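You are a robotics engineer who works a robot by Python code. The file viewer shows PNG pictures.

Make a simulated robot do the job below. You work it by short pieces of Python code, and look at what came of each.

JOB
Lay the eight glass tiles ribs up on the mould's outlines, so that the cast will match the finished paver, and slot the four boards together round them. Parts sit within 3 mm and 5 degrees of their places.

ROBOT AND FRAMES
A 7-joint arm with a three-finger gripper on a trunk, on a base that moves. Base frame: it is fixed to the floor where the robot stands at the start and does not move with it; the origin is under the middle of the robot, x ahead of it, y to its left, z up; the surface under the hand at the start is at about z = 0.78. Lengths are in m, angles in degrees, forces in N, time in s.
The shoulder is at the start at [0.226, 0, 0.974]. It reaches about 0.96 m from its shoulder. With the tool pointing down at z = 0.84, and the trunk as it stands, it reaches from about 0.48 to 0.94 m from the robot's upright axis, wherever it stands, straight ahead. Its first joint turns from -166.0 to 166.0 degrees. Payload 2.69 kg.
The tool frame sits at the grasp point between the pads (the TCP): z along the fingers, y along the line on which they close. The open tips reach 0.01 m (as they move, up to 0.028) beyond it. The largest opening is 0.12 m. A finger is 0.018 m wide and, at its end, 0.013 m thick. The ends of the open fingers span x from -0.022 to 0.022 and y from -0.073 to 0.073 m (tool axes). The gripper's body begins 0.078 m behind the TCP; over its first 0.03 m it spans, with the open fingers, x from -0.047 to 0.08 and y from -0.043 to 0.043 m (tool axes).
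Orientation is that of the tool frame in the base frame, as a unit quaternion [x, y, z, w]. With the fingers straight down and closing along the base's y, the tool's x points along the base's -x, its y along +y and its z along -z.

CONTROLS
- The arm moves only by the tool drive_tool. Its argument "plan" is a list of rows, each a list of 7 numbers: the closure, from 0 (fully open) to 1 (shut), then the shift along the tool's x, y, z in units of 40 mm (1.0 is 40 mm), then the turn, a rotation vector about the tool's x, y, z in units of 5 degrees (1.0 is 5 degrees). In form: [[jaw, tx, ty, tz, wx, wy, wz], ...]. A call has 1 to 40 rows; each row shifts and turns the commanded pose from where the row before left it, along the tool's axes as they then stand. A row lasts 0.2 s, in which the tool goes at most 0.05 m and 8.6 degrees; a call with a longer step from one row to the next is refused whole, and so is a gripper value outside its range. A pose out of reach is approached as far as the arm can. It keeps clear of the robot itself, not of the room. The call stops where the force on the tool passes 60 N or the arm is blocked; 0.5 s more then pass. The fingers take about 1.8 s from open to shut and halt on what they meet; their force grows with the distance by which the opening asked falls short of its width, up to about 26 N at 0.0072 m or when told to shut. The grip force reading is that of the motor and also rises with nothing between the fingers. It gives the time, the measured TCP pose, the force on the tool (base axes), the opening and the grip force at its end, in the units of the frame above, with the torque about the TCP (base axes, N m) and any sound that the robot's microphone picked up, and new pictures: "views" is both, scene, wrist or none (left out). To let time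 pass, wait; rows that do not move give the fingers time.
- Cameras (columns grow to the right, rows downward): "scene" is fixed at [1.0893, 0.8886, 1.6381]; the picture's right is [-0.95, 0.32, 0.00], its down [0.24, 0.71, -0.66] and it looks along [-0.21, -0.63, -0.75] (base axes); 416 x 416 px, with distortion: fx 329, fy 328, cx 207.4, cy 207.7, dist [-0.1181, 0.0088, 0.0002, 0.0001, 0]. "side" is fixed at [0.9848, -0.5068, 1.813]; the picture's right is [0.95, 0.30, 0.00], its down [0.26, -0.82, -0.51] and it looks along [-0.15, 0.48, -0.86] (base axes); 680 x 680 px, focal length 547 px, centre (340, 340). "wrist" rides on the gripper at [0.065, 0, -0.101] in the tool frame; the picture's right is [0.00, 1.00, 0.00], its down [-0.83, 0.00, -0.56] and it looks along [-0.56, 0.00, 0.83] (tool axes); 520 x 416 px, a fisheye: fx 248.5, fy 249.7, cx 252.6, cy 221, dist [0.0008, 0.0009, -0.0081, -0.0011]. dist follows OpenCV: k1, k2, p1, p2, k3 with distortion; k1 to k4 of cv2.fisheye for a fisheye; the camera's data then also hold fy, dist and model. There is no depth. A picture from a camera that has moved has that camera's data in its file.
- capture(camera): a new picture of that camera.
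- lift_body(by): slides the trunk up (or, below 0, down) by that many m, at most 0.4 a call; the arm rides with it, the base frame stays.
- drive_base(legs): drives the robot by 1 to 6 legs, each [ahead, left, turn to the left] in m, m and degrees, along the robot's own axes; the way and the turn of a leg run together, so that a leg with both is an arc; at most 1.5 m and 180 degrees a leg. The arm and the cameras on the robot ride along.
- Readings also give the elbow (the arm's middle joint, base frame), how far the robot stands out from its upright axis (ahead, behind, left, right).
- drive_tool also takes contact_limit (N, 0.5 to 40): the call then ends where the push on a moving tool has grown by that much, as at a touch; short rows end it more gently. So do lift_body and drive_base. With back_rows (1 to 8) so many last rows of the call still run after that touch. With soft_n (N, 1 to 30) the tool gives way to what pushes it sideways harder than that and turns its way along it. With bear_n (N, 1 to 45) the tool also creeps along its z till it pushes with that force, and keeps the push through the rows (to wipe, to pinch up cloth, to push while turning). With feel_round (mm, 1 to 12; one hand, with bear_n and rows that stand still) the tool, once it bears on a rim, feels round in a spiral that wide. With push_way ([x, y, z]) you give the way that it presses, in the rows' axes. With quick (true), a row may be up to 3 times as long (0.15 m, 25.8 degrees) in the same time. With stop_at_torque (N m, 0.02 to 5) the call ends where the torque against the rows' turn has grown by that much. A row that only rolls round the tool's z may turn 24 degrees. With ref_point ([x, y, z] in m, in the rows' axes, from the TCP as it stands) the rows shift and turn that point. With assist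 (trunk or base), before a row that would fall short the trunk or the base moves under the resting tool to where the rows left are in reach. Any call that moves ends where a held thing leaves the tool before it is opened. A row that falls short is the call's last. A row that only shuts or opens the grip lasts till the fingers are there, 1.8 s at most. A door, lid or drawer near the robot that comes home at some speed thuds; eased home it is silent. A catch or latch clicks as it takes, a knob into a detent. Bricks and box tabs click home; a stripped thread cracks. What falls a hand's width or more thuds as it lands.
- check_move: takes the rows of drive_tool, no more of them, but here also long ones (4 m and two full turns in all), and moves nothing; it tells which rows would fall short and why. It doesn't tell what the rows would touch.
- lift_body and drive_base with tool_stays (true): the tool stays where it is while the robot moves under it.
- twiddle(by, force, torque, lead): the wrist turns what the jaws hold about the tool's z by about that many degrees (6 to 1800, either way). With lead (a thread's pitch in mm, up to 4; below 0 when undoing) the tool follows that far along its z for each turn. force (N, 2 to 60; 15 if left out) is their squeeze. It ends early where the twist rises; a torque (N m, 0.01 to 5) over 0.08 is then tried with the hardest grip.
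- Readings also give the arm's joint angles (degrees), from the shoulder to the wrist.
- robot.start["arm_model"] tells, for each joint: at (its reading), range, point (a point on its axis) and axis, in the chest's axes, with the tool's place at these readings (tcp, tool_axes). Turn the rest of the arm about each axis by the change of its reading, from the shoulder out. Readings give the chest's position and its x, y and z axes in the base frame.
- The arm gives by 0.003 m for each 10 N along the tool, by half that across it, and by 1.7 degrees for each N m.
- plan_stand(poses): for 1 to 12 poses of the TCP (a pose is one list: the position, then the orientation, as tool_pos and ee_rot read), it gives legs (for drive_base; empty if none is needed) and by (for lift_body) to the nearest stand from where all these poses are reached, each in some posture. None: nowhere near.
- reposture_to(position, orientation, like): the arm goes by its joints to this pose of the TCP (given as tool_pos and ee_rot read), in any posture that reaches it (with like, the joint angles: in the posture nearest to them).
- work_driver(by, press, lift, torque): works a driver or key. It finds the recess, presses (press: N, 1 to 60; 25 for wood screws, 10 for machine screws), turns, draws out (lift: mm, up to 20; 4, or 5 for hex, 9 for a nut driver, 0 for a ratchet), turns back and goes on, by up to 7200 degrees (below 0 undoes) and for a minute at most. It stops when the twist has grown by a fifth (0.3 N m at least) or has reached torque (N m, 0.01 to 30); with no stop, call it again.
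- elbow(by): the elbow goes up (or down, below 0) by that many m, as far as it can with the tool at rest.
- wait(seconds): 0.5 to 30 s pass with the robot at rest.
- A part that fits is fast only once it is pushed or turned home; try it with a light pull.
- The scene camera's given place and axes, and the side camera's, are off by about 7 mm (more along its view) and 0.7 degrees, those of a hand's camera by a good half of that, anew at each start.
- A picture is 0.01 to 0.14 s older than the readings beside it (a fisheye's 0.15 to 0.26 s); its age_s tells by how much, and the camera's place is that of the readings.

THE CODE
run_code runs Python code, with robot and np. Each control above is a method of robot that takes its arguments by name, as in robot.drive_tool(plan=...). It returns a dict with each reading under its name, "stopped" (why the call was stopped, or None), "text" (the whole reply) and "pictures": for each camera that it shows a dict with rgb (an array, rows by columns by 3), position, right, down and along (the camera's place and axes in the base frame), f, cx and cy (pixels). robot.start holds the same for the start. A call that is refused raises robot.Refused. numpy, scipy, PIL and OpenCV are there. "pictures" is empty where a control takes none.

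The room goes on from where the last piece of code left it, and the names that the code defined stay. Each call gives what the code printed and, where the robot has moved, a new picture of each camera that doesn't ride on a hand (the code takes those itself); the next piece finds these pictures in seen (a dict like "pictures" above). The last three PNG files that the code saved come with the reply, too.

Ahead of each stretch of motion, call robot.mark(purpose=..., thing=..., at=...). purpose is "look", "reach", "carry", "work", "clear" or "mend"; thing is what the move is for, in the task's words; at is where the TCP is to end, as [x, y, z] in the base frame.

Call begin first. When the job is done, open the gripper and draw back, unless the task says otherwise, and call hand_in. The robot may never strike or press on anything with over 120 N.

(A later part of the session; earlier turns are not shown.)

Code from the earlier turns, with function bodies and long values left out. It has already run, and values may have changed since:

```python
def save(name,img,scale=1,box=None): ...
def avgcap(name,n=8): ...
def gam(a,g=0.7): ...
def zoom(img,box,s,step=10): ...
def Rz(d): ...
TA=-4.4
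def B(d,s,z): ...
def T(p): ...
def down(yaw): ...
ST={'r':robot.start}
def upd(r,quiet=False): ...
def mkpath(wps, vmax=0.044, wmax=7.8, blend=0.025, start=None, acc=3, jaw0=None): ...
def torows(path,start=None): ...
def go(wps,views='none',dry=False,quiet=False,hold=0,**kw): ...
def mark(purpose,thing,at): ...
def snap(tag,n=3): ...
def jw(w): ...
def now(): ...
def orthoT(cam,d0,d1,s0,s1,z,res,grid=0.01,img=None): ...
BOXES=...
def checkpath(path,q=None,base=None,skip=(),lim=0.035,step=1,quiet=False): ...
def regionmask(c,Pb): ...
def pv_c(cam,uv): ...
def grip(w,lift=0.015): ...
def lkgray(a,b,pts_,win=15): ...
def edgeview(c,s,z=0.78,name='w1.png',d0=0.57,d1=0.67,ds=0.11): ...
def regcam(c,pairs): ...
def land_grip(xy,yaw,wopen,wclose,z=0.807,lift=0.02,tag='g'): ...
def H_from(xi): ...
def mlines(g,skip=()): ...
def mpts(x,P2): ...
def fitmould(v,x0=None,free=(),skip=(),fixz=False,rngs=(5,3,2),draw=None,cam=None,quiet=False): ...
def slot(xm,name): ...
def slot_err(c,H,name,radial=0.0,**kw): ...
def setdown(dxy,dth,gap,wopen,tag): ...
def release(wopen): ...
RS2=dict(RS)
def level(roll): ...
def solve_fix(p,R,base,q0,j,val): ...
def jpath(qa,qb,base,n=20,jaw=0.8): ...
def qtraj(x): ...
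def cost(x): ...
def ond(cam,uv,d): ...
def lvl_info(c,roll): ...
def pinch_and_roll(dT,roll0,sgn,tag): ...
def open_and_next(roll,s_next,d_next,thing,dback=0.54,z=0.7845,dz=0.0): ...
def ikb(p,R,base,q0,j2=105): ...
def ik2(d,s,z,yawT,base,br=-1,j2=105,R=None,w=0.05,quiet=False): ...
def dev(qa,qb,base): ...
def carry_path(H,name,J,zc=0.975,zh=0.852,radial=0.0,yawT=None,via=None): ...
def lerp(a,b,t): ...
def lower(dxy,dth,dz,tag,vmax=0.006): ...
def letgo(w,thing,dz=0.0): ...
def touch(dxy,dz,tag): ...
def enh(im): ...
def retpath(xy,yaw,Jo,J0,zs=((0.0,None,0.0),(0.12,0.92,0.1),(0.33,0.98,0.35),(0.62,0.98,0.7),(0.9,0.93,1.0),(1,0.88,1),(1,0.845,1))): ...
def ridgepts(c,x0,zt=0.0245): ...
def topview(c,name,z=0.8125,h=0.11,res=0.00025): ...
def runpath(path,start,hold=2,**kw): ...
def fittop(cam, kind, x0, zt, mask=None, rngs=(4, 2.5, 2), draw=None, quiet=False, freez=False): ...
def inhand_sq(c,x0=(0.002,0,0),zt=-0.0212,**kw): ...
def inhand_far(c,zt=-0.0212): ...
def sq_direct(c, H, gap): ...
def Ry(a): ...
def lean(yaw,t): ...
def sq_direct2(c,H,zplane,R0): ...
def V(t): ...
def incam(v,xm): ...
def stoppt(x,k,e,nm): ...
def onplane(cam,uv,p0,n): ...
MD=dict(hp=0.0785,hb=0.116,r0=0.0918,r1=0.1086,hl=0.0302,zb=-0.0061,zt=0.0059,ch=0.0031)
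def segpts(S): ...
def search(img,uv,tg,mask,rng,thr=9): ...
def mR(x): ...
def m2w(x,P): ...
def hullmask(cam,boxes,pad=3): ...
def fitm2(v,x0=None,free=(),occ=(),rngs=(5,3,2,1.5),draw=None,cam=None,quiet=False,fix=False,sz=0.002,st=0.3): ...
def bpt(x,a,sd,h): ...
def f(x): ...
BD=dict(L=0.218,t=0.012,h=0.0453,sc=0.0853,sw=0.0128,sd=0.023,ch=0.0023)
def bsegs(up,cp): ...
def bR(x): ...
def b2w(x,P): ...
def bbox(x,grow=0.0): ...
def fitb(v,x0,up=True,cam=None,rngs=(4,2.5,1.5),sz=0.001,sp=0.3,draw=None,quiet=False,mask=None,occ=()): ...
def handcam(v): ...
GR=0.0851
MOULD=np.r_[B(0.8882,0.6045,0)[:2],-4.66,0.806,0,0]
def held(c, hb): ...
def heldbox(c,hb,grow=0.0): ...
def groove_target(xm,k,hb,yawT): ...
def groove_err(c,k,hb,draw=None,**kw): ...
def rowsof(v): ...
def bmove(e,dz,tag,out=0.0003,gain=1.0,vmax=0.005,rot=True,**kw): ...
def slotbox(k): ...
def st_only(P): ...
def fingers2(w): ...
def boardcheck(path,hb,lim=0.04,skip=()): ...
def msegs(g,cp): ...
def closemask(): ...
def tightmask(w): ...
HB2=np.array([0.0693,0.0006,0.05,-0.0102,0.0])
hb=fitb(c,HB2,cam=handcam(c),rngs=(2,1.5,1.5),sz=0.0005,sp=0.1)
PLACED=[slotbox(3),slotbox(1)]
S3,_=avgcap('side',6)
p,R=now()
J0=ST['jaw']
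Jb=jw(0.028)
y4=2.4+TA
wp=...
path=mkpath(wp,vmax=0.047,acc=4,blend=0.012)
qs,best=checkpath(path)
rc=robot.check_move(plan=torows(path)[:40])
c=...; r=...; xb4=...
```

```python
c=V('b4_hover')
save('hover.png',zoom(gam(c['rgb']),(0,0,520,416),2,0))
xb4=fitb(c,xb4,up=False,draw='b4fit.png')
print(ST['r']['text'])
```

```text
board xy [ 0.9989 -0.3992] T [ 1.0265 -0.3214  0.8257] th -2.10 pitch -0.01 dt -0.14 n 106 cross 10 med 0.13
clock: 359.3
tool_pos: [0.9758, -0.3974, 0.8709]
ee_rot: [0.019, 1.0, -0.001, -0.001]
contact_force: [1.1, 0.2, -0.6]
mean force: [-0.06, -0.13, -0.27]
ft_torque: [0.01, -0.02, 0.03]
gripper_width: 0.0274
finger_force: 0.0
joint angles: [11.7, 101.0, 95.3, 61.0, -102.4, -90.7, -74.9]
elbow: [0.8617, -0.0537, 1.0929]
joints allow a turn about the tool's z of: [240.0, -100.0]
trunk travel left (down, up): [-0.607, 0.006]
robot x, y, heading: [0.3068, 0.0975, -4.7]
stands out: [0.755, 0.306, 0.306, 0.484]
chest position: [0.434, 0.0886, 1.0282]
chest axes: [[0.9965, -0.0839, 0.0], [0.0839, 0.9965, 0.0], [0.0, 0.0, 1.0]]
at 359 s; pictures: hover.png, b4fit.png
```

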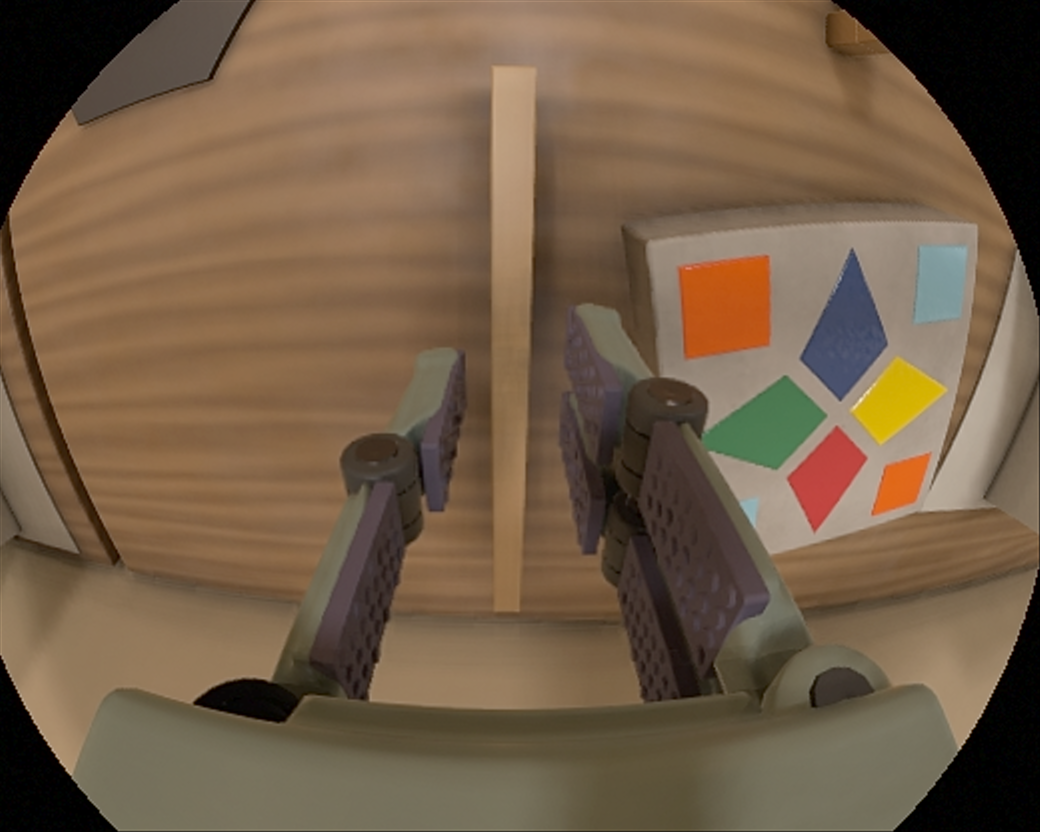

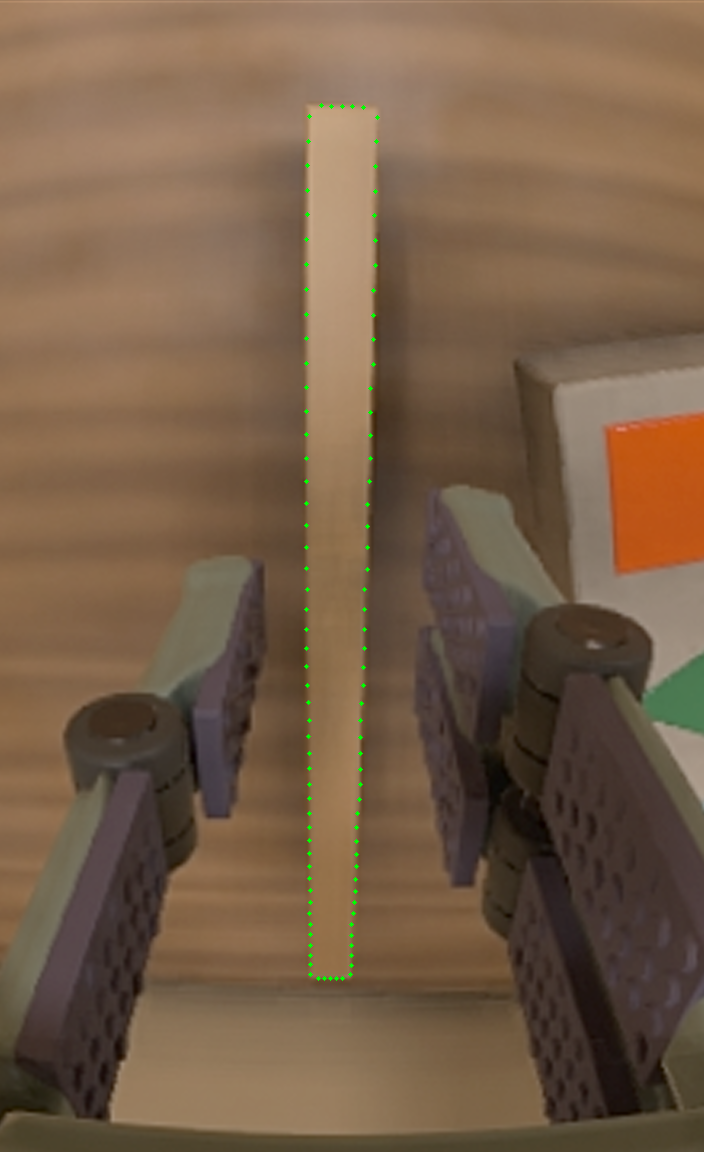

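```python
fw=Rz(xb4[2])@[1,0,0]
pg=np.array([xb4[0],xb4[1],xb4[3]+0.006])-0.022*fw
print(T(pg), T(now()[0]))
mark('reach','first slots-down board',pg)
p,R=now()
r=go([(np.r_[pg[:2],pg[2]+0.02],down(xb4[2]),jw(0.027)),(pg,down(xb4[2]),jw(0.026))],start=(p,R),vmax=0.012,acc=2,blend=0.005,hold=2)
c=snap('b4_low',4)
hb=fitb(c,[0.022,0.0003,0.1,-0.006,0],up=False,cam=handcam(c),draw='b4fit.png')
print(hb)
save('hover.png',zoom(gam(c['rgb']),(0,0,520,416),2,0))
```

```text
[ 1.0046 -0.3223  0.8317] [ 1.0043 -0.3217  0.8712]
t=360.8 stop: None | p [ 0.9794 -0.3968  0.8321] T [ 1.007  -0.3205  0.8321] yaw -1.7 zax [-0.002  0.004 -1.   ] | F [-0.3, -1.0, -0.1] w 0.0259 gf 0.1 | q [11.7, 98.7, 97.9, 61.6, -101.4, -87.5, -75.4] elbT [0.868 0.012 1.076] chz 1.0282
   >> mean force: [0.22, 0.02, 0.3]
   >> joints allow a turn about the tool's z of: [240.0, -100.0]
   err mm [2.5 1.6 0.4] deg [0.23 0.11 0.38]
board xy [ 0.0212 -0.0009] T [ 0.0212  0.0007 -0.006 ] th -0.24 pitch -0.01 dt -0.16 n 101 cross 5 med 0.20
[ 0.0212 -0.0009 -0.2352 -0.006  -0.008 ]
at 361 s; pictures: scene, side, b4fit.png, hover.png
```

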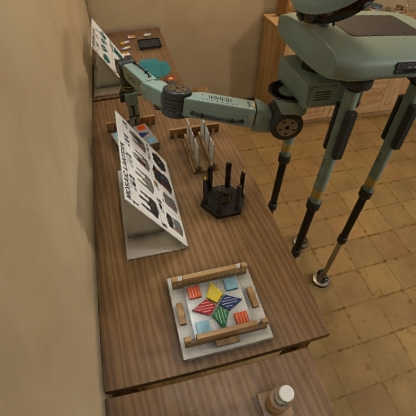

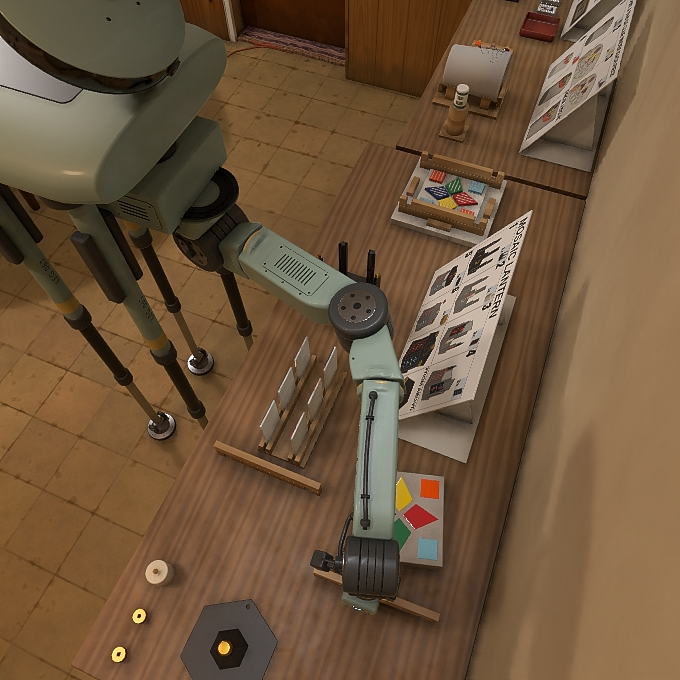

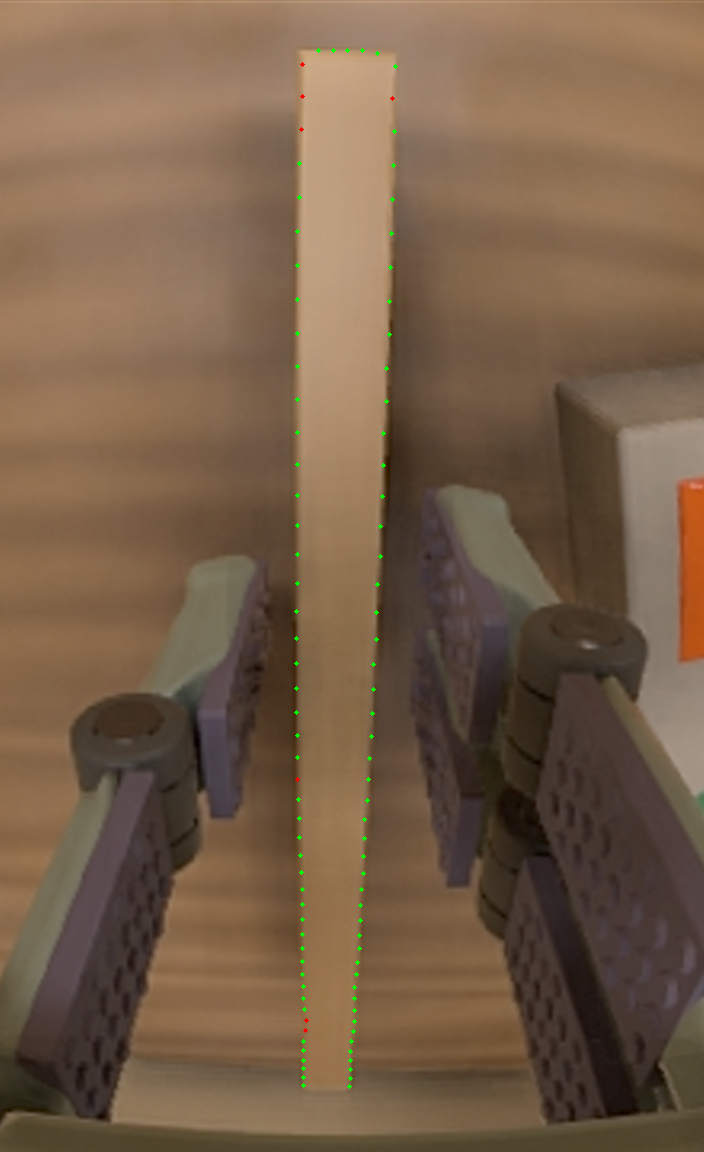

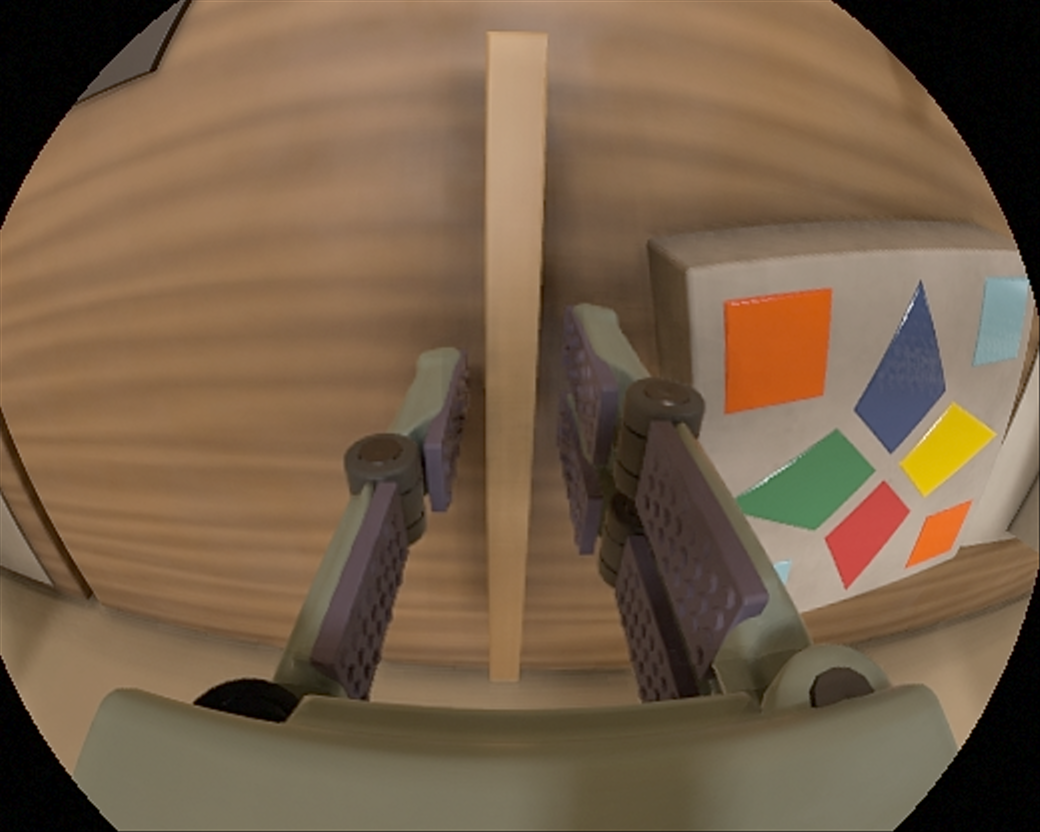

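```python
J=jw(0.0)
r=upd(robot.drive_tool(plan=[[J,0,0,0,0,0,0]]*3)); ST['jaw']=J
c=snap('b4_grip',4)
hb=fitb(c,[0.0212,0.0003,0.1,-0.006,0],up=False,cam=handcam(c),draw='b4fit.png')
print(hb)
```

```text
t=362.2 stop: None | p [ 0.9793 -0.3969  0.8319] T [ 1.0069 -0.3206  0.8319] yaw -1.7 zax [-0.002  0.004 -1.   ] | F [0.2, 0.9, 0.1] w 0.0123 gf 26.1 | q [11.7, 98.7, 97.9, 61.5, -101.4, -87.5, -75.4] elbT [0.868 0.013 1.075] chz 1.0282
   >> mean force: [-0.12, -0.26, -0.38]
   >> joints allow a turn about the tool's z of: [240.0, -100.0]
board xy [0.0209 0.0007] T [ 0.0208  0.0023 -0.0049] th 0.03 pitch -0.02 dt -0.18 n 76 cross 10 med 0.14
[ 0.0209  0.0007  0.0318 -0.0049 -0.0191]
at 362 s; pictures: scene, side, b4fit.png
```

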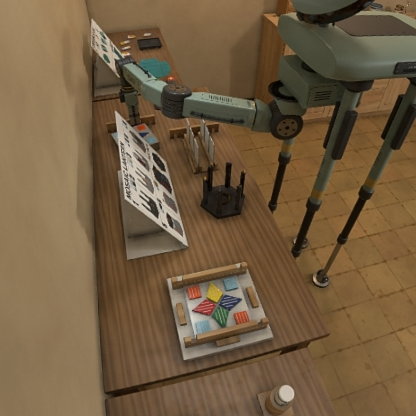

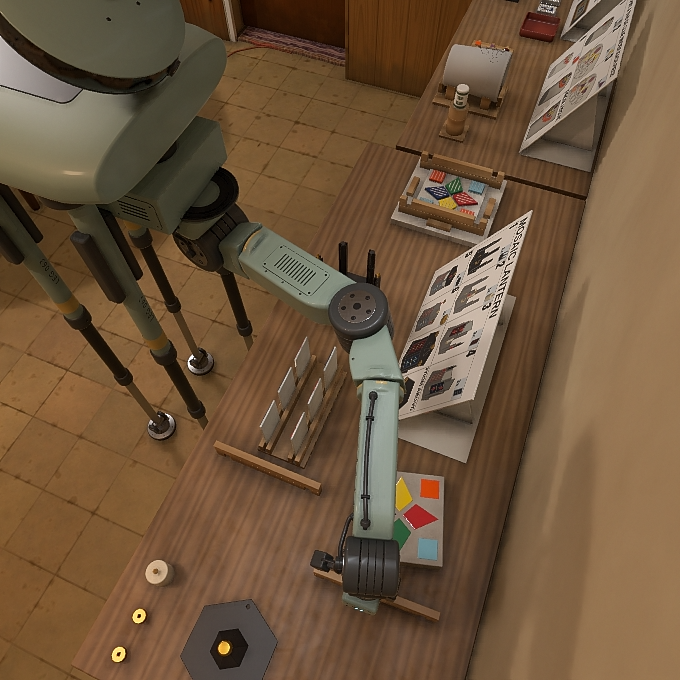

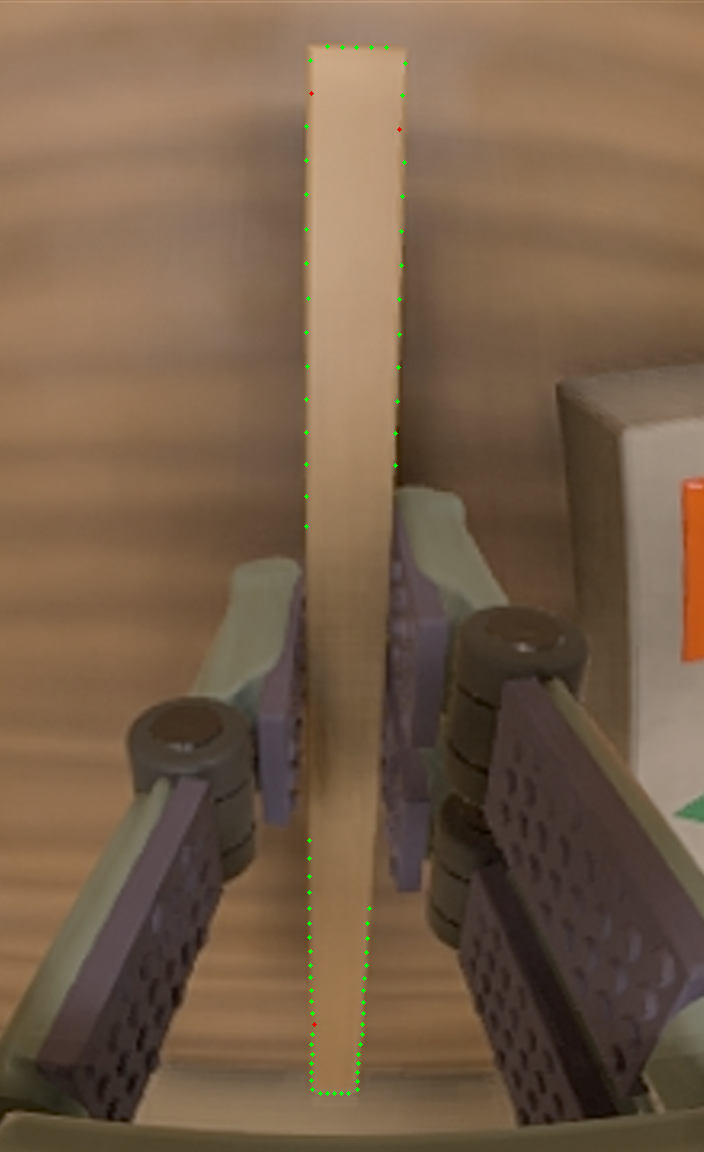

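```python
BOXES.pop('b4',None)
pt,yw=groove_target(MOULD,0,hb,90)
print(T(pt),yw,yw-TA)
p,R=now(); J=ST['jaw']
hov=pt+[0,0,0.045+0.028]
Y=lambda a: down(a+TA)
wps=[(p+[0,0,0.05],R,J),
     (B(0.95,-0.30,0.96),Y(12),J),
     (B(0.85,-0.17,1.005),Y(45),J),
     (B(0.81,0.0,1.005),Y(75),J),
     (B(0.81,0.25,1.005),Y(90),J),
     (B(0.86,0.47,0.99),down(yw),J),
     (hov+B(-0.02,-0.01,0.03)-B(0,0,0),down(yw),J),
     (hov,down(yw),J)]
path=mkpath(wps,start=(p,R),vmax=0.04,acc=3,blend=0.03)
qs,best=checkpath(path,lim=0.05)
boardcheck(path,hb,lim=0.05)
for i in range(0,len(path),3): print(i,T(path[i][0]).round(3),qs[i].round(0))
rows=torows(path,(p,R)); print(len(rows)); print(robot.check_move(plan=rows[:40])['text'])
```

```text
[0.9739 0.5832 0.8501] 85.30819138027366 89.70819138027366
31 rows q [ -76.   95.   76.   60.  -88. -104.  -74.] elb [0.646 0.458 1.07 ] err 0.0000 margin [68.  2. 50. 15. 35.  3. 18.] self 0.105 {'fing-paver': (28, 0)}
board clearance {'table': (15, 0), 'paver': (31, 1), 'post0': (37, 20), 'post5': (40, 19), 'post1': (40, 19), 'pb1': (27, 30), 'pb2': (27, 30)}
0 [ 1.006 -0.32   0.845] [  11.  100.   97.   62. -102.  -88.  -75.]
3 [ 0.967 -0.305  0.935] [   7.  108.   92.   70. -107.  -94.  -88.]
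6 [ 0.897 -0.231  0.984] [  -8.  115.   85.   93. -116.  -93. -117.]
9 [ 0.842 -0.132  1.005] [ -28.  121.   76.  113. -124.  -90. -141.]
12 [ 0.815 -0.016  1.005] [ -52.  121.   65.  127. -129.  -89. -153.]
15 [0.81  0.102 1.005] [ -73.  113.   59.  132. -128.  -96. -149.]
18 [0.811 0.221 1.005] [ -89.  104.   58.  130. -122. -104. -137.]
21 [0.83  0.338 0.999] [ -95.   98.   61.  119. -112. -110. -120.]
24 [0.859 0.452 0.99 ] [ -95.   96.   66.  101. -102. -112. -100.]
27 [0.926 0.543 0.963] [ -85.   97.   72.   77.  -93. -109.  -84.]
30 [0.974 0.583 0.923] [ -76.   95.   76.   60.  -88. -104.  -74.]
31
every row is in reach
at 362 s; pictures: scene, side
```

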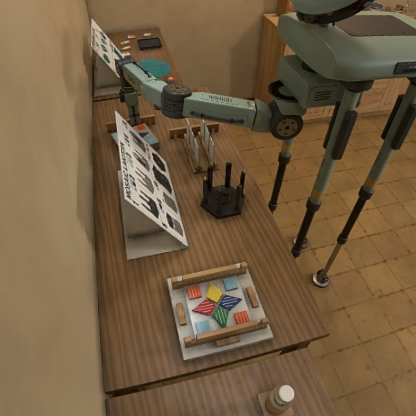

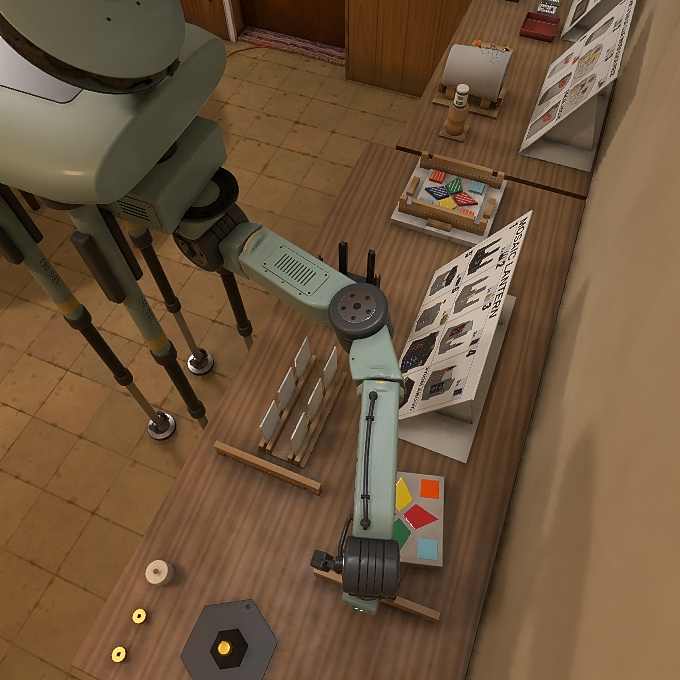

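```python
wps=[(p+[0,0,0.05],R,J),
     (B(0.96,-0.30,0.945),Y(10),J),
     (B(0.88,-0.17,0.99),Y(38),J),
     (B(0.85,0.0,0.995),Y(65),J),
     (B(0.85,0.25,0.995),Y(87),J),
     (B(0.885,0.47,0.975),down(yw),J),
     (hov+B(-0.015,-0.01,0.025)-B(0,0,0),down(yw),J),
     (hov,down(yw),J)]
path=mkpath(wps,start=(p,R),vmax=0.04,acc=3,blend=0.03)
qs,best=checkpath(path,lim=0.07)
boardcheck(path,hb,lim=0.07)
for i in range(0,len(path),3): print(i,T(path[i][0]).round(3),qs[i].round(0))
rows=torows(path,(p,R)); print(len(rows)); print(robot.check_move(plan=rows[:40])['text'])
```

```text
30 rows q [ -77.   98.   82.   60.  -93. -101.  -74.] elb [0.643 0.456 1.086] err 0.0000 margin [70.  5. 50. 20. 39. 10. 31.] self 0.101 {'fing-paver': (28, 0), 'fing-panes': (67, 12), 'fing-post5': (64, 16), 'fing-post0': (52, 18), 'fing-post1': (66, 19), 'fing-pb1': (60, 29)}
board clearance {'table': (14, 0), 'paver': (31, 1), 'stand': (34, 8), 'panes': (40, 9), 'gusset': (58, 10), 'post0': (31, 19), 'post5': (48, 17), 'post1': (56, 19), 'pb1': (27, 29), 'pb2': (27, 29), 'mould': (58, 29)}
0 [ 1.006 -0.32   0.845] [  11.  100.   97.   62. -102.  -88.  -75.]
3 [ 0.968 -0.3    0.931] [   6.  108.   92.   71. -107.  -93.  -88.]
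6 [ 0.908 -0.215  0.974] [ -10.  115.   85.   95. -115.  -92. -114.]
9 [ 0.869 -0.108  0.992] [ -31.  119.   77.  113. -122.  -90. -133.]
12 [0.851 0.008 0.995] [ -54.  118.   69.  124. -125.  -90. -141.]
15 [0.85  0.125 0.995] [ -73.  113.   64.  127. -123.  -95. -137.]
18 [0.851 0.242 0.994] [ -88.  107.   65.  123. -119. -100. -128.]
21 [0.867 0.358 0.985] [ -94.  103.   69.  112. -111. -104. -112.]
24 [0.891 0.471 0.973] [ -93.  101.   73.   95. -103. -105.  -95.]
27 [0.953 0.563 0.945] [ -81.  100.   80.   68.  -95. -103.  -79.]
30
every row is in reach
at 362 s; pictures: scene, side
```

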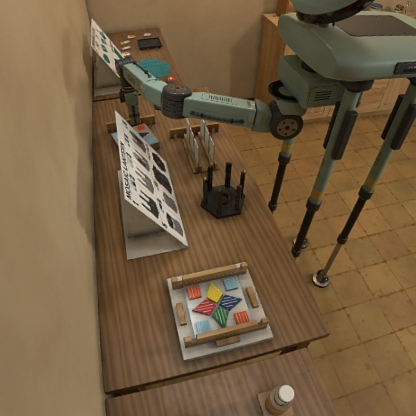

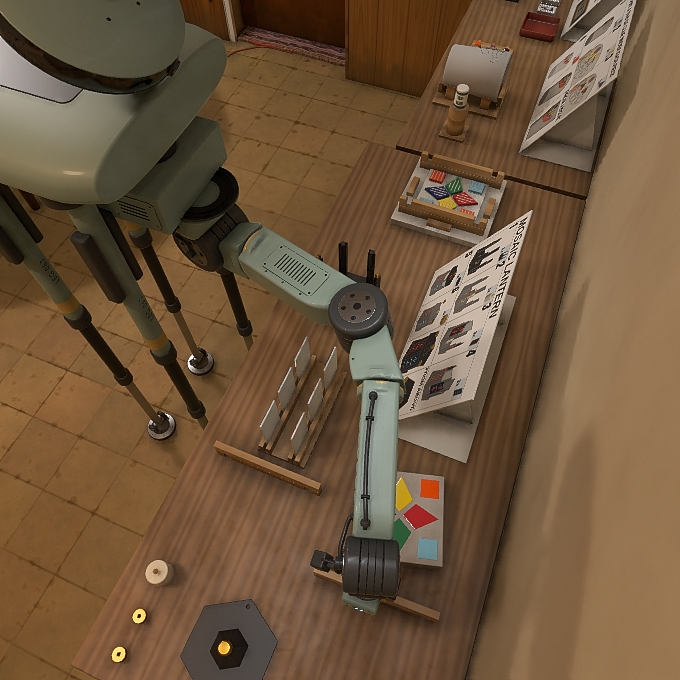

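```python
wps=[(p+[0,0,0.05],R,J),
     (B(0.955,-0.30,0.95),Y(12),J),
     (B(0.865,-0.18,0.998),Y(43),J),
     (B(0.835,0.0,1.0),Y(70),J),
     (B(0.84,0.25,1.002),Y(88),J),
     (B(0.88,0.47,0.985),down(yw),J),
     (hov+B(-0.015,-0.01,0.025)-B(0,0,0),down(yw),J),
     (hov,down(yw),J)]
path=mkpath(wps,start=(p,R),vmax=0.038,acc=4,blend=0.03)
qs,best=checkpath(path,lim=0.05)
bb=boardcheck(path,hb,lim=0.06)
assert bb.get('stand',(1,))[0]>0.04
mark('carry','first slots-down board',pt)
r=runpath(path,(p,R),hold=3)
c=snap('b4_over',4)
hb=fitb(c,hb,up=False,cam=handcam(c),draw='b4fit.png'); print(hb)
e=groove_err(c,0,hb,draw='mfit.png')
```

```text
33 rows q [ -76.   97.   80.   60.  -91. -103.  -75.] elb [0.644 0.457 1.079] err 0.0000 margin [70.  4. 50. 18. 38.  7. 25.] self 0.105 {'fing-paver': (28, 0)}
board clearance {'table': (11, 0), 'paver': (31, 1), 'stand': (54, 9), 'panes': (47, 11), 'post0': (34, 22), 'post5': (47, 19), 'post1': (52, 20), 'pb1': (27, 32), 'pb2': (27, 32), 'mould': (58, 32)}
t=369.5 stop: None | p [1.0156 0.5047 0.9224] T [0.9739 0.5811 0.9224] yaw 84.9 zax [ 0.004  0.001 -1.   ] | F [0.5, -0.2, -0.6] w 0.0123 gf 25.9 | q [-77.8, 100.5, 85.7, 61.9, -97.3, -98.4, -74.8] elbT [0.638 0.459 1.099] chz 1.0303
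   >> mean force: [0.5, 0.2, -0.79]
   >> joints allow a turn about the tool's z of: [240.0, -100.0]
   err mm [-0.1 -2.  -0.7] deg [ 0.07 -0.25 -0.41]
board xy [0.0213 0.001 ] T [ 0.0211  0.0026 -0.005 ] th 0.15 pitch 0.05 dt -0.31 n 75 cross 10 med 0.31
[ 0.0213  0.001   0.1525 -0.005   0.0516]
mould2 T [0.887  0.6059 0.807 ] th -4.65 tilt [-0.01 -0.15] n 163 med 0.11 {}
bottom centre: out 1.67 along -2.13 gap 71.43 | yaw to go 0.32 | end rise(+v) 0.14 mm | lean out -0.09 deg | to go T [-1.66  2.14]
at 370 s; pictures: scene, side, b4fit.png, mfit.png
```

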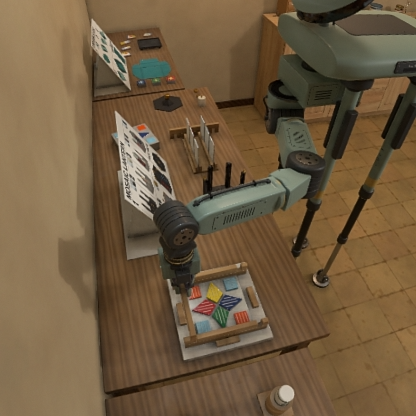

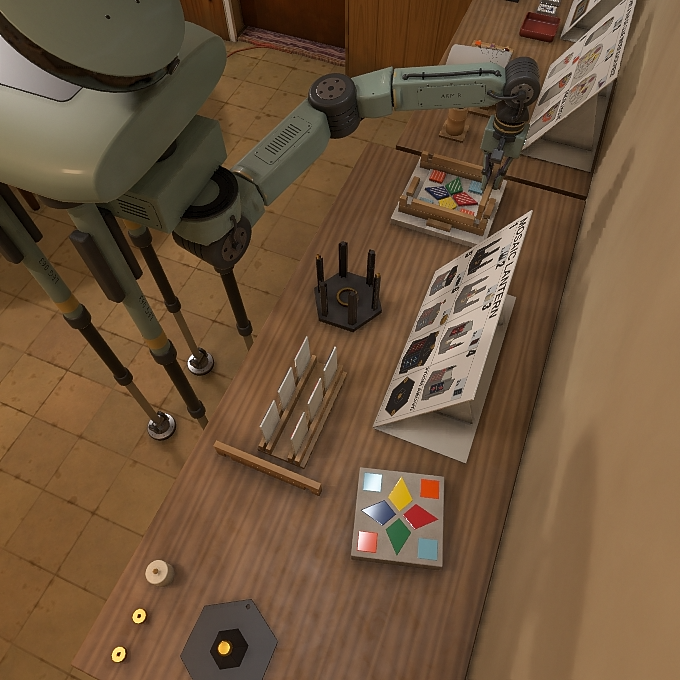

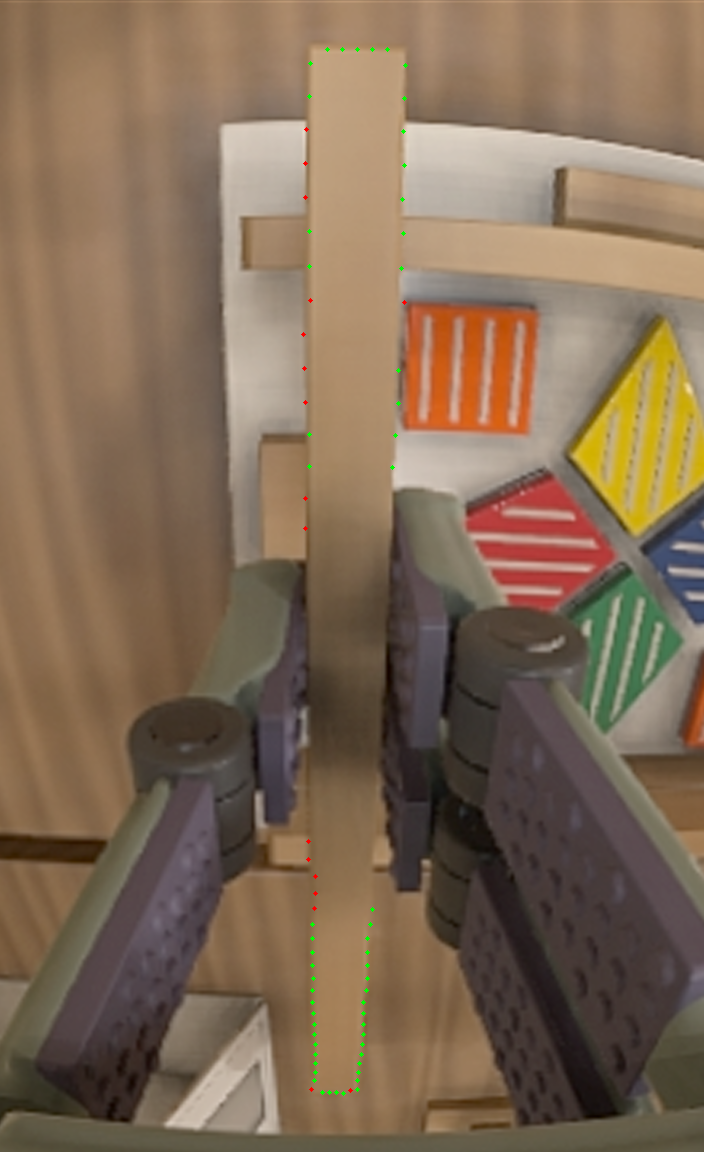

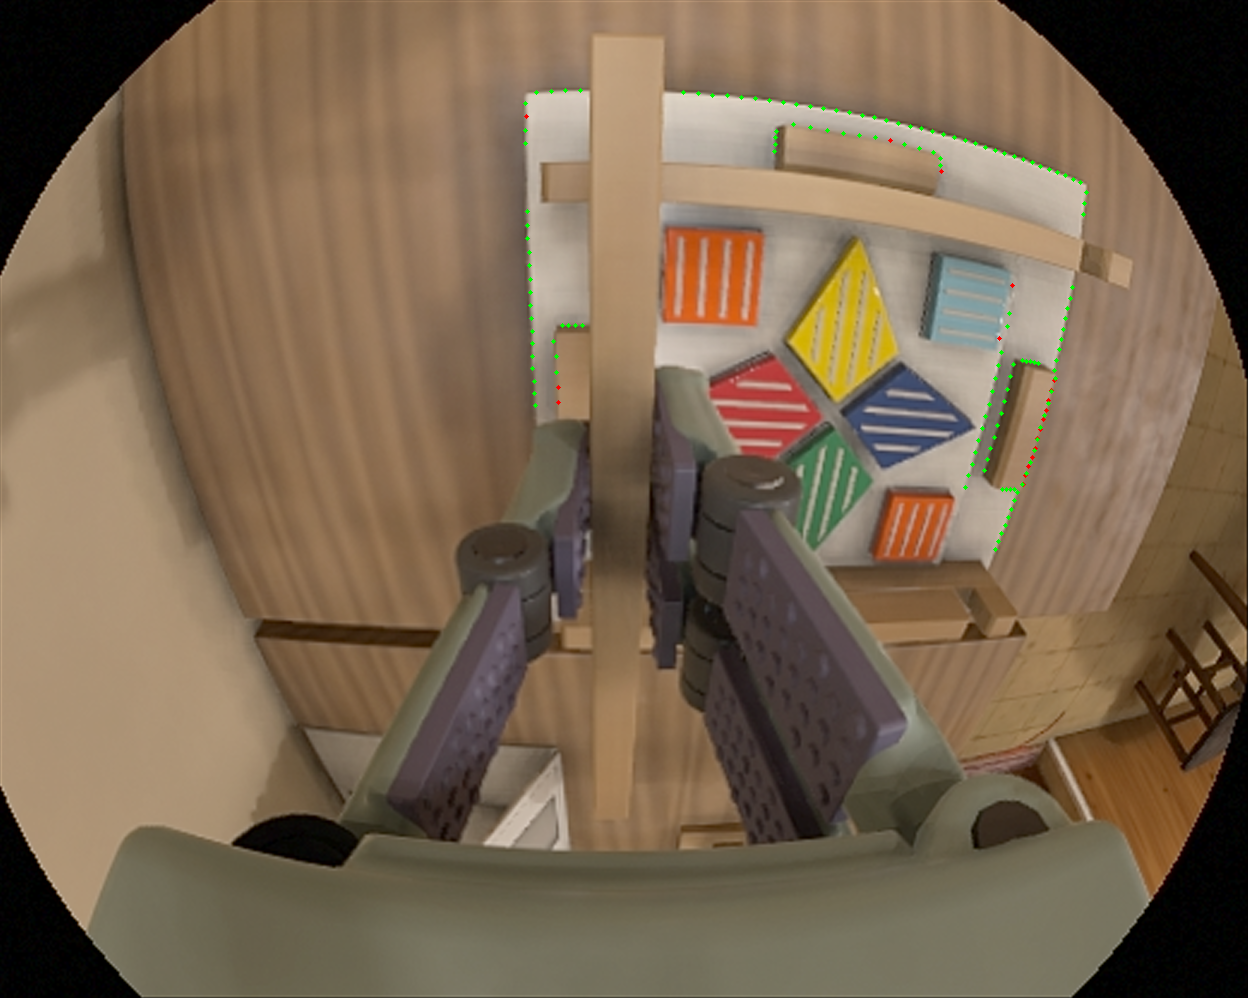

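```python
hb0=np.array([0.0209,0.0007,0.03,-0.0049,-0.02]); hb=(2*hb0+hb)/3
e=groove_err(c,0,hb)
xm=e['xm']
def seated(k,xm):
    u=np.array([np.cos(k*np.pi/2),np.sin(k*np.pi/2),0]); cen=m2w(xm,(u*GR+[0,0,MD['zb']+BD['h']])[None])[0]
    return np.array([cen[0],cen[1],xm[2]+(90*k+90)%180,cen[2],0.0])
def relb(x,k,xm):
    x0=seated(k,xm); dv=mR(xm).T@np.array([x[0]-x0[0],x[1]-x0[1],x[3]-x0[3]]); print('  board k',k,'offset mould x,y,z mm',(dv*1e3).round(2),'yaw %.2f'%(x[2]-x0[2]),'pitch %.2f'%x[4]); return dv
for k in (3,1):
    x=fitb(c,seated(k,xm),up=True,occ=[heldbox(c,hb)],rngs=(3,2,1.5),sz=0.0004); relb(x,k,xm)
save('z1.png',zoom(gam(c['rgb']),(200,20,360,140),7,0))
save('z2.png',zoom(gam(c['rgb']),(200,220,440,300),5,0))
```

```text
mould2 T [0.887  0.6059 0.807 ] th -4.65 tilt [-0.01 -0.15] n 163 med 0.11 {}
bottom centre: out 1.84 along -2.33 gap 71.50 | yaw to go 0.40 | end rise(+v) 0.24 mm | lean out -0.09 deg | to go T [-1.83  2.34]
board xy [0.9235 0.4516] T [0.8861 0.5211 0.8465] th -4.71 pitch 0.21 dt -0.46 n 106 cross 18 med 0.15
  board k 3 offset mould x,y,z mm [-0.42  0.28  0.3 ] yaw -0.05 pitch 0.21
board xy [0.936  0.6214] T [0.8856 0.6914 0.8462] th -5.41 pitch 0.00 dt 0.05 n 42 cross 12 med 0.18
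  board k 1 offset mould x,y,z mm [-1.73  0.39  0.01] yaw -0.76 pitch 0.00
at 370 s; pictures: z1.png, z2.png
```

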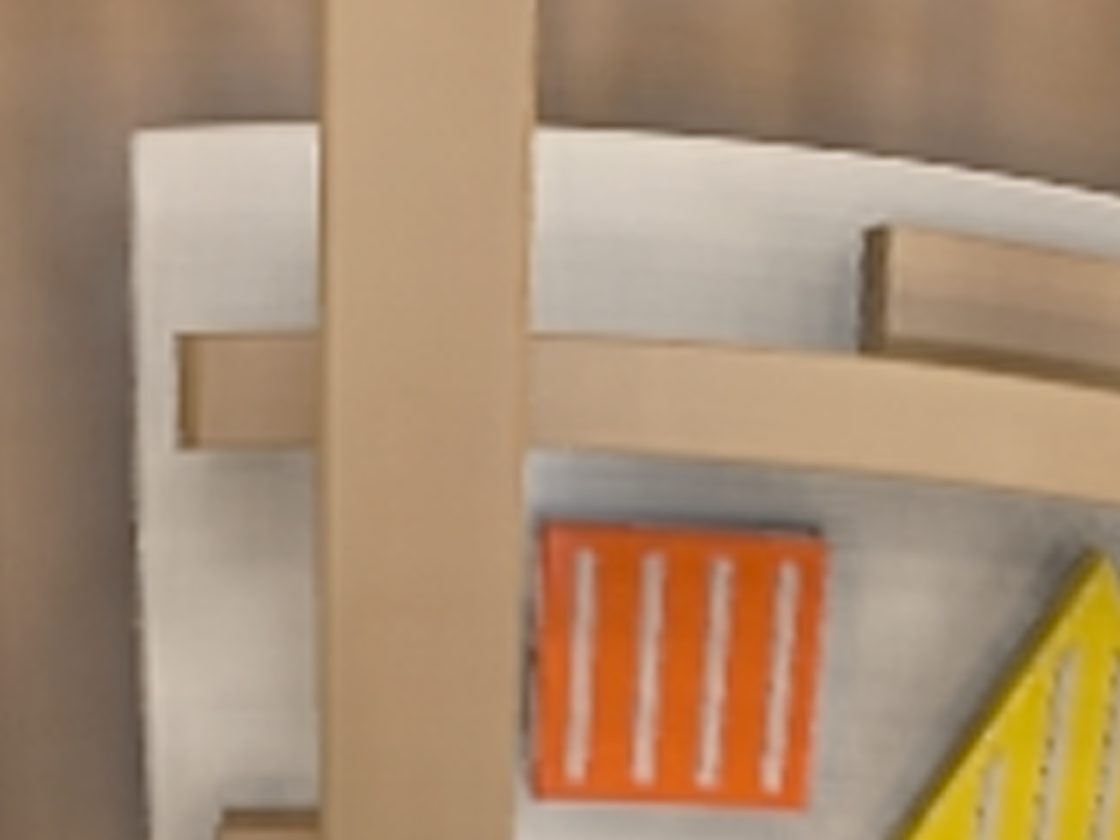

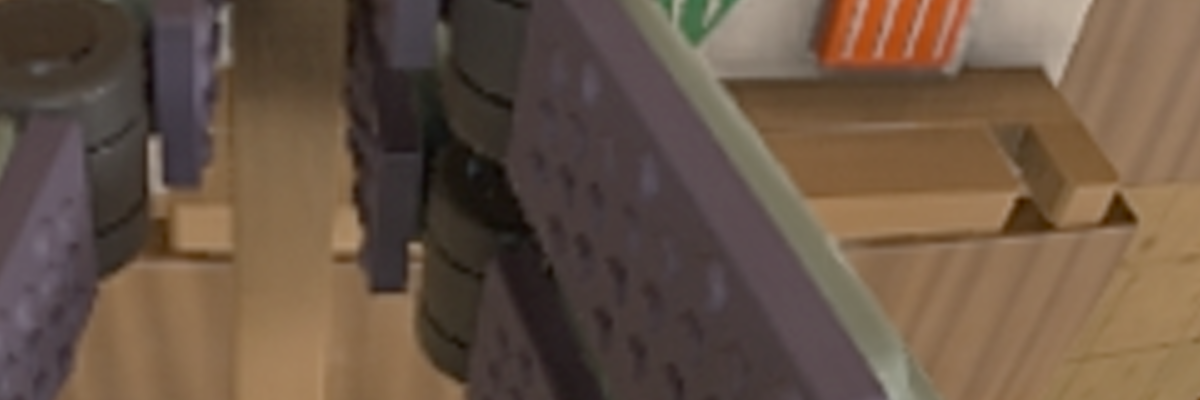

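```python
c=bmove(e,e['gap']-0.052,'b4_o2',out=0.0003,gain=0.9,vmax=0.006)
e=groove_err(c,0,hb,draw='mfit.png'); xm=e['xm']
for k in (3,1):
    x=fitb(c,seated(k,xm),up=True,occ=[heldbox(c,hb)],rngs=(3,2,1.5),sz=0.0004); relb(x,k,xm)
print(fitb(c,hb,up=False,cam=handcam(c)))
```

```text
t=371.0 stop: None | p [1.0151 0.5084 0.9021] T [0.9731 0.5848 0.9021] yaw 85.4 zax [ 0.003 -0.    -1.   ] | F [-1.1, -0.4, -1.3] w 0.0123 gf 26.3 | q [-78.1, 98.8, 86.2, 62.4, -96.1, -97.2, -75.2] elbT [0.634 0.459 1.086] chz 1.0303
   >> mean force: [0.36, 0.29, -0.77]
   >> joints allow a turn about the tool's z of: [240.0, -100.0]
   err mm [ 0.3  0.6 -1.2] deg [-0.1   0.08  0.1 ]
mould2 T [0.8871 0.606  0.8054] th -4.70 tilt [-0.02 -0.01] n 162 med 0.10 {}
bottom centre: out 0.73 along 1.00 gap 52.98 | yaw to go -0.13 | end rise(+v) 0.00 mm | lean out -0.21 deg | to go T [-0.73 -0.99]
board xy [0.9236 0.4517] T [0.8862 0.5212 0.8456] th -4.68 pitch 0.16 dt -0.40 n 108 cross 20 med 0.18
  board k 3 offset mould x,y,z mm [-0.41  0.28  0.96] yaw 0.02 pitch 0.16
board xy [0.9371 0.6215] T [0.8867 0.6916 0.8451] th -4.90 pitch 0.16 dt 0.14 n 44 cross 12 med 0.15
  board k 1 offset mould x,y,z mm [-0.86  0.5   0.46] yaw -0.20 pitch 0.16
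board xy [0.0212 0.0009] T [ 0.0211  0.0025 -0.0051] th 0.13 pitch 0.03 dt -0.26 n 75 cross 10 med 0.26
[ 0.0212  0.0009  0.1316 -0.0051  0.0342]
at 371 s; pictures: scene, side, mfit.png
```

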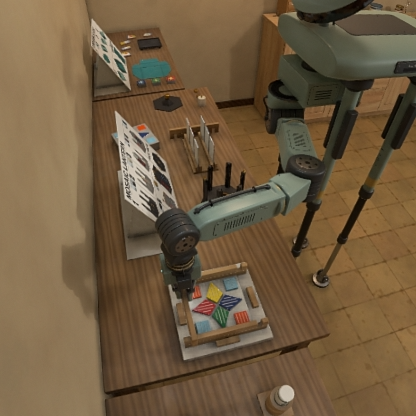

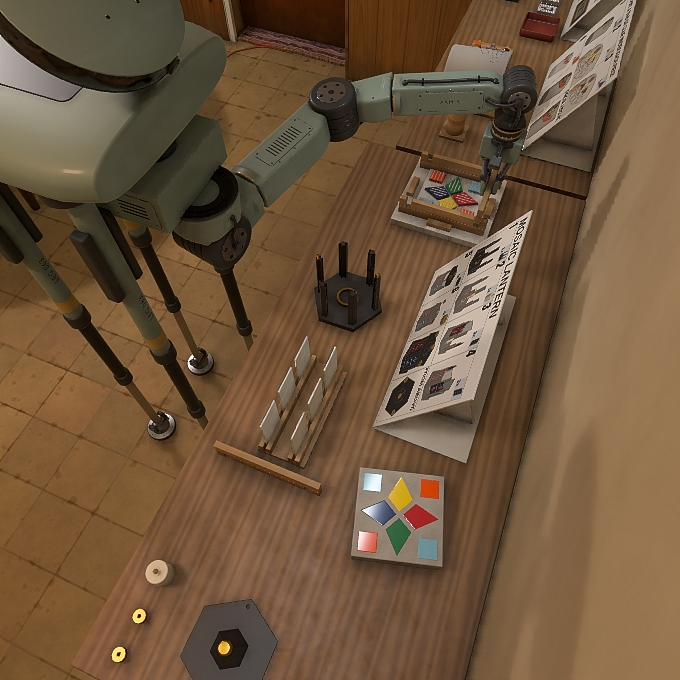

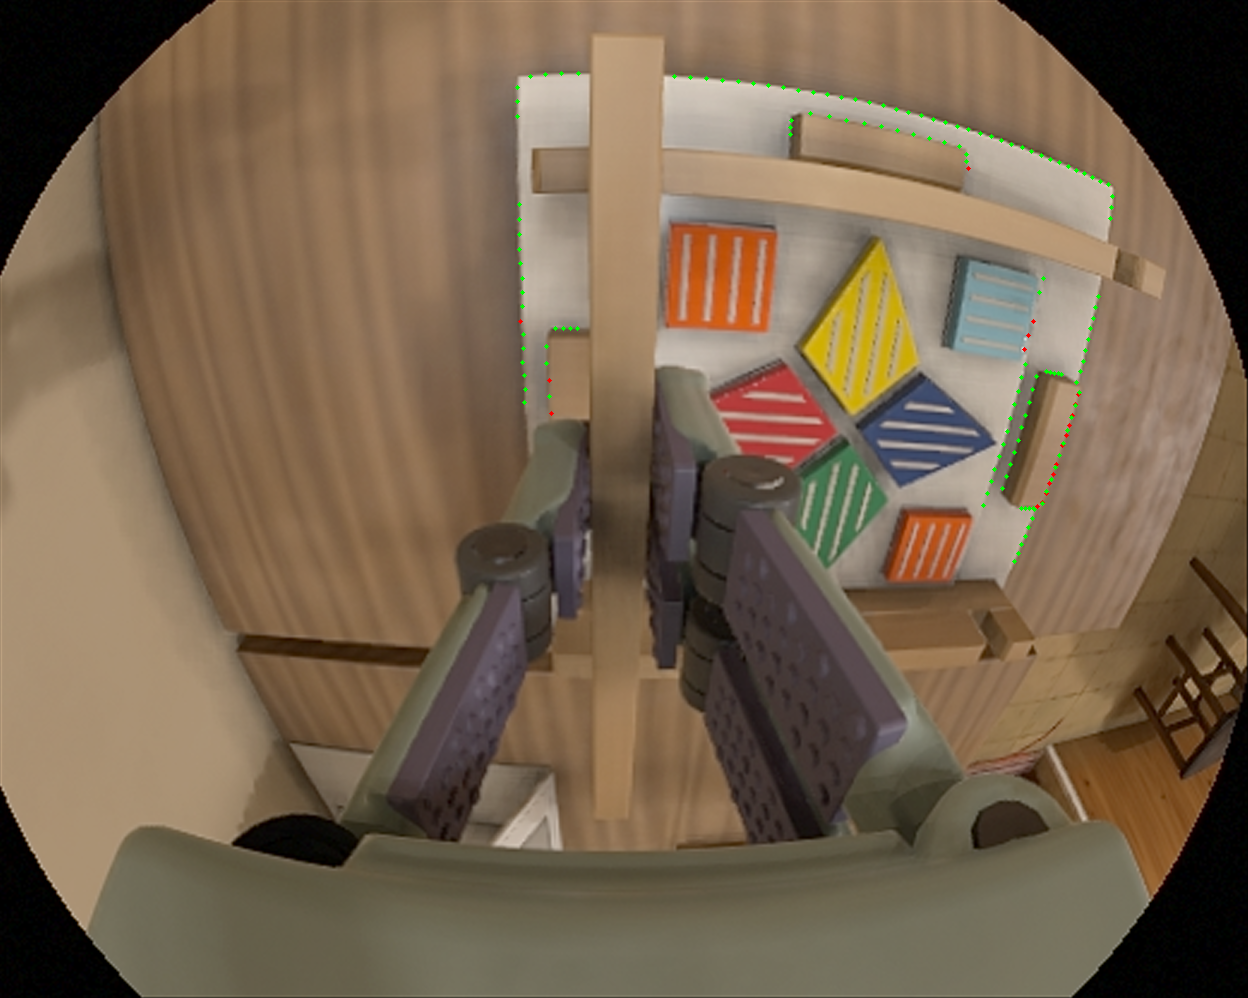

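```python
def bmove2(e,dz,tag,out=0.0003,along=0.0,gain=0.8,vmax=0.004,rot=0.7,first=0.3,**kw):
    p,R=now(); J=ST['jaw']; Q=Rz(e['dth']*rot); dv=(e['tog']+e['u']*out+e['v']*along)*[gain,gain,0]
    p1=e['bot']+Q@(p-e['bot'])+dv
    r=go([(p1+[0,0,-dz*first],Q@R,J),(p1+[0,0,-dz],Q@R,J)],start=(p,R),vmax=vmax,acc=2,blend=0,hold=2,**kw); return snap(tag,4)
c=bmove2(e,e['gap']-0.028,'b4_o3',out=0.0002,along=0.0003,gain=0.7,vmax=0.0035,first=0.25,contact_limit=5)
e=groove_err(c,0,hb,draw='mfit.png'); xm=e['xm']
for k in (3,1):
    x=fitb(c,seated(k,xm),up=True,occ=[heldbox(c,hb)],rngs=(3,2,1.5),sz=0.0004); relb(x,k,xm)
print(fitb(c,hb,up=False,cam=handcam(c)))
save('z1.png',zoom(gam(c['rgb']),(200,20,360,140),7,0))
```

```text
t=373.4 stop: None | p [1.0158 0.5072 0.8785] T [0.9739 0.5836 0.8785] yaw 85.4 zax [ 0.006 -0.    -1.   ] | F [0.0, 0.5, 0.0] w 0.0123 gf 25.9 | q [-78.7, 97.5, 88.0, 64.1, -95.9, -94.7, -76.0] elbT [0.632 0.464 1.078] chz 1.0301
   >> mean force: [-0.12, 0.3, -0.69]
   >> joints allow a turn about the tool's z of: [240.0, -100.0]
   err mm [ 0.8 -1.5  0.9] deg [ 0.02 -0.1   0.11]
mould2 T [0.8867 0.6054 0.807 ] th -4.65 tilt [-0.07 -0.06] n 155 med 0.11 {}
bottom centre: out 1.54 along -0.65 gap 27.22 | yaw to go -0.10 | end rise(+v) 0.21 mm | lean out -0.19 deg | to go T [-1.54  0.65]
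board xy [0.9231 0.4503] T [0.8859 0.5198 0.8473] th -4.97 pitch 0.12 dt -0.45 n 104 cross 17 med 0.16
  board k 3 offset mould x,y,z mm [-0.35 -0.53  1.  ] yaw -0.32 pitch 0.12
board xy [0.935 0.621] T [0.8846 0.6909 0.846 ] th -5.18 pitch 0.01 dt 0.45 n 52 cross 13 med 0.12
  board k 1 offset mould x,y,z mm [-2.35  0.38 -0.01] yaw -0.53 pitch 0.01
board xy [0.0212 0.0008] T [ 0.0211  0.0024 -0.0052] th 0.16 pitch 0.05 dt -0.13 n 76 cross 10 med 0.24
[ 0.0212  0.0008  0.1573 -0.0052  0.0542]
at 373 s; pictures: scene, side, mfit.png, z1.png
```

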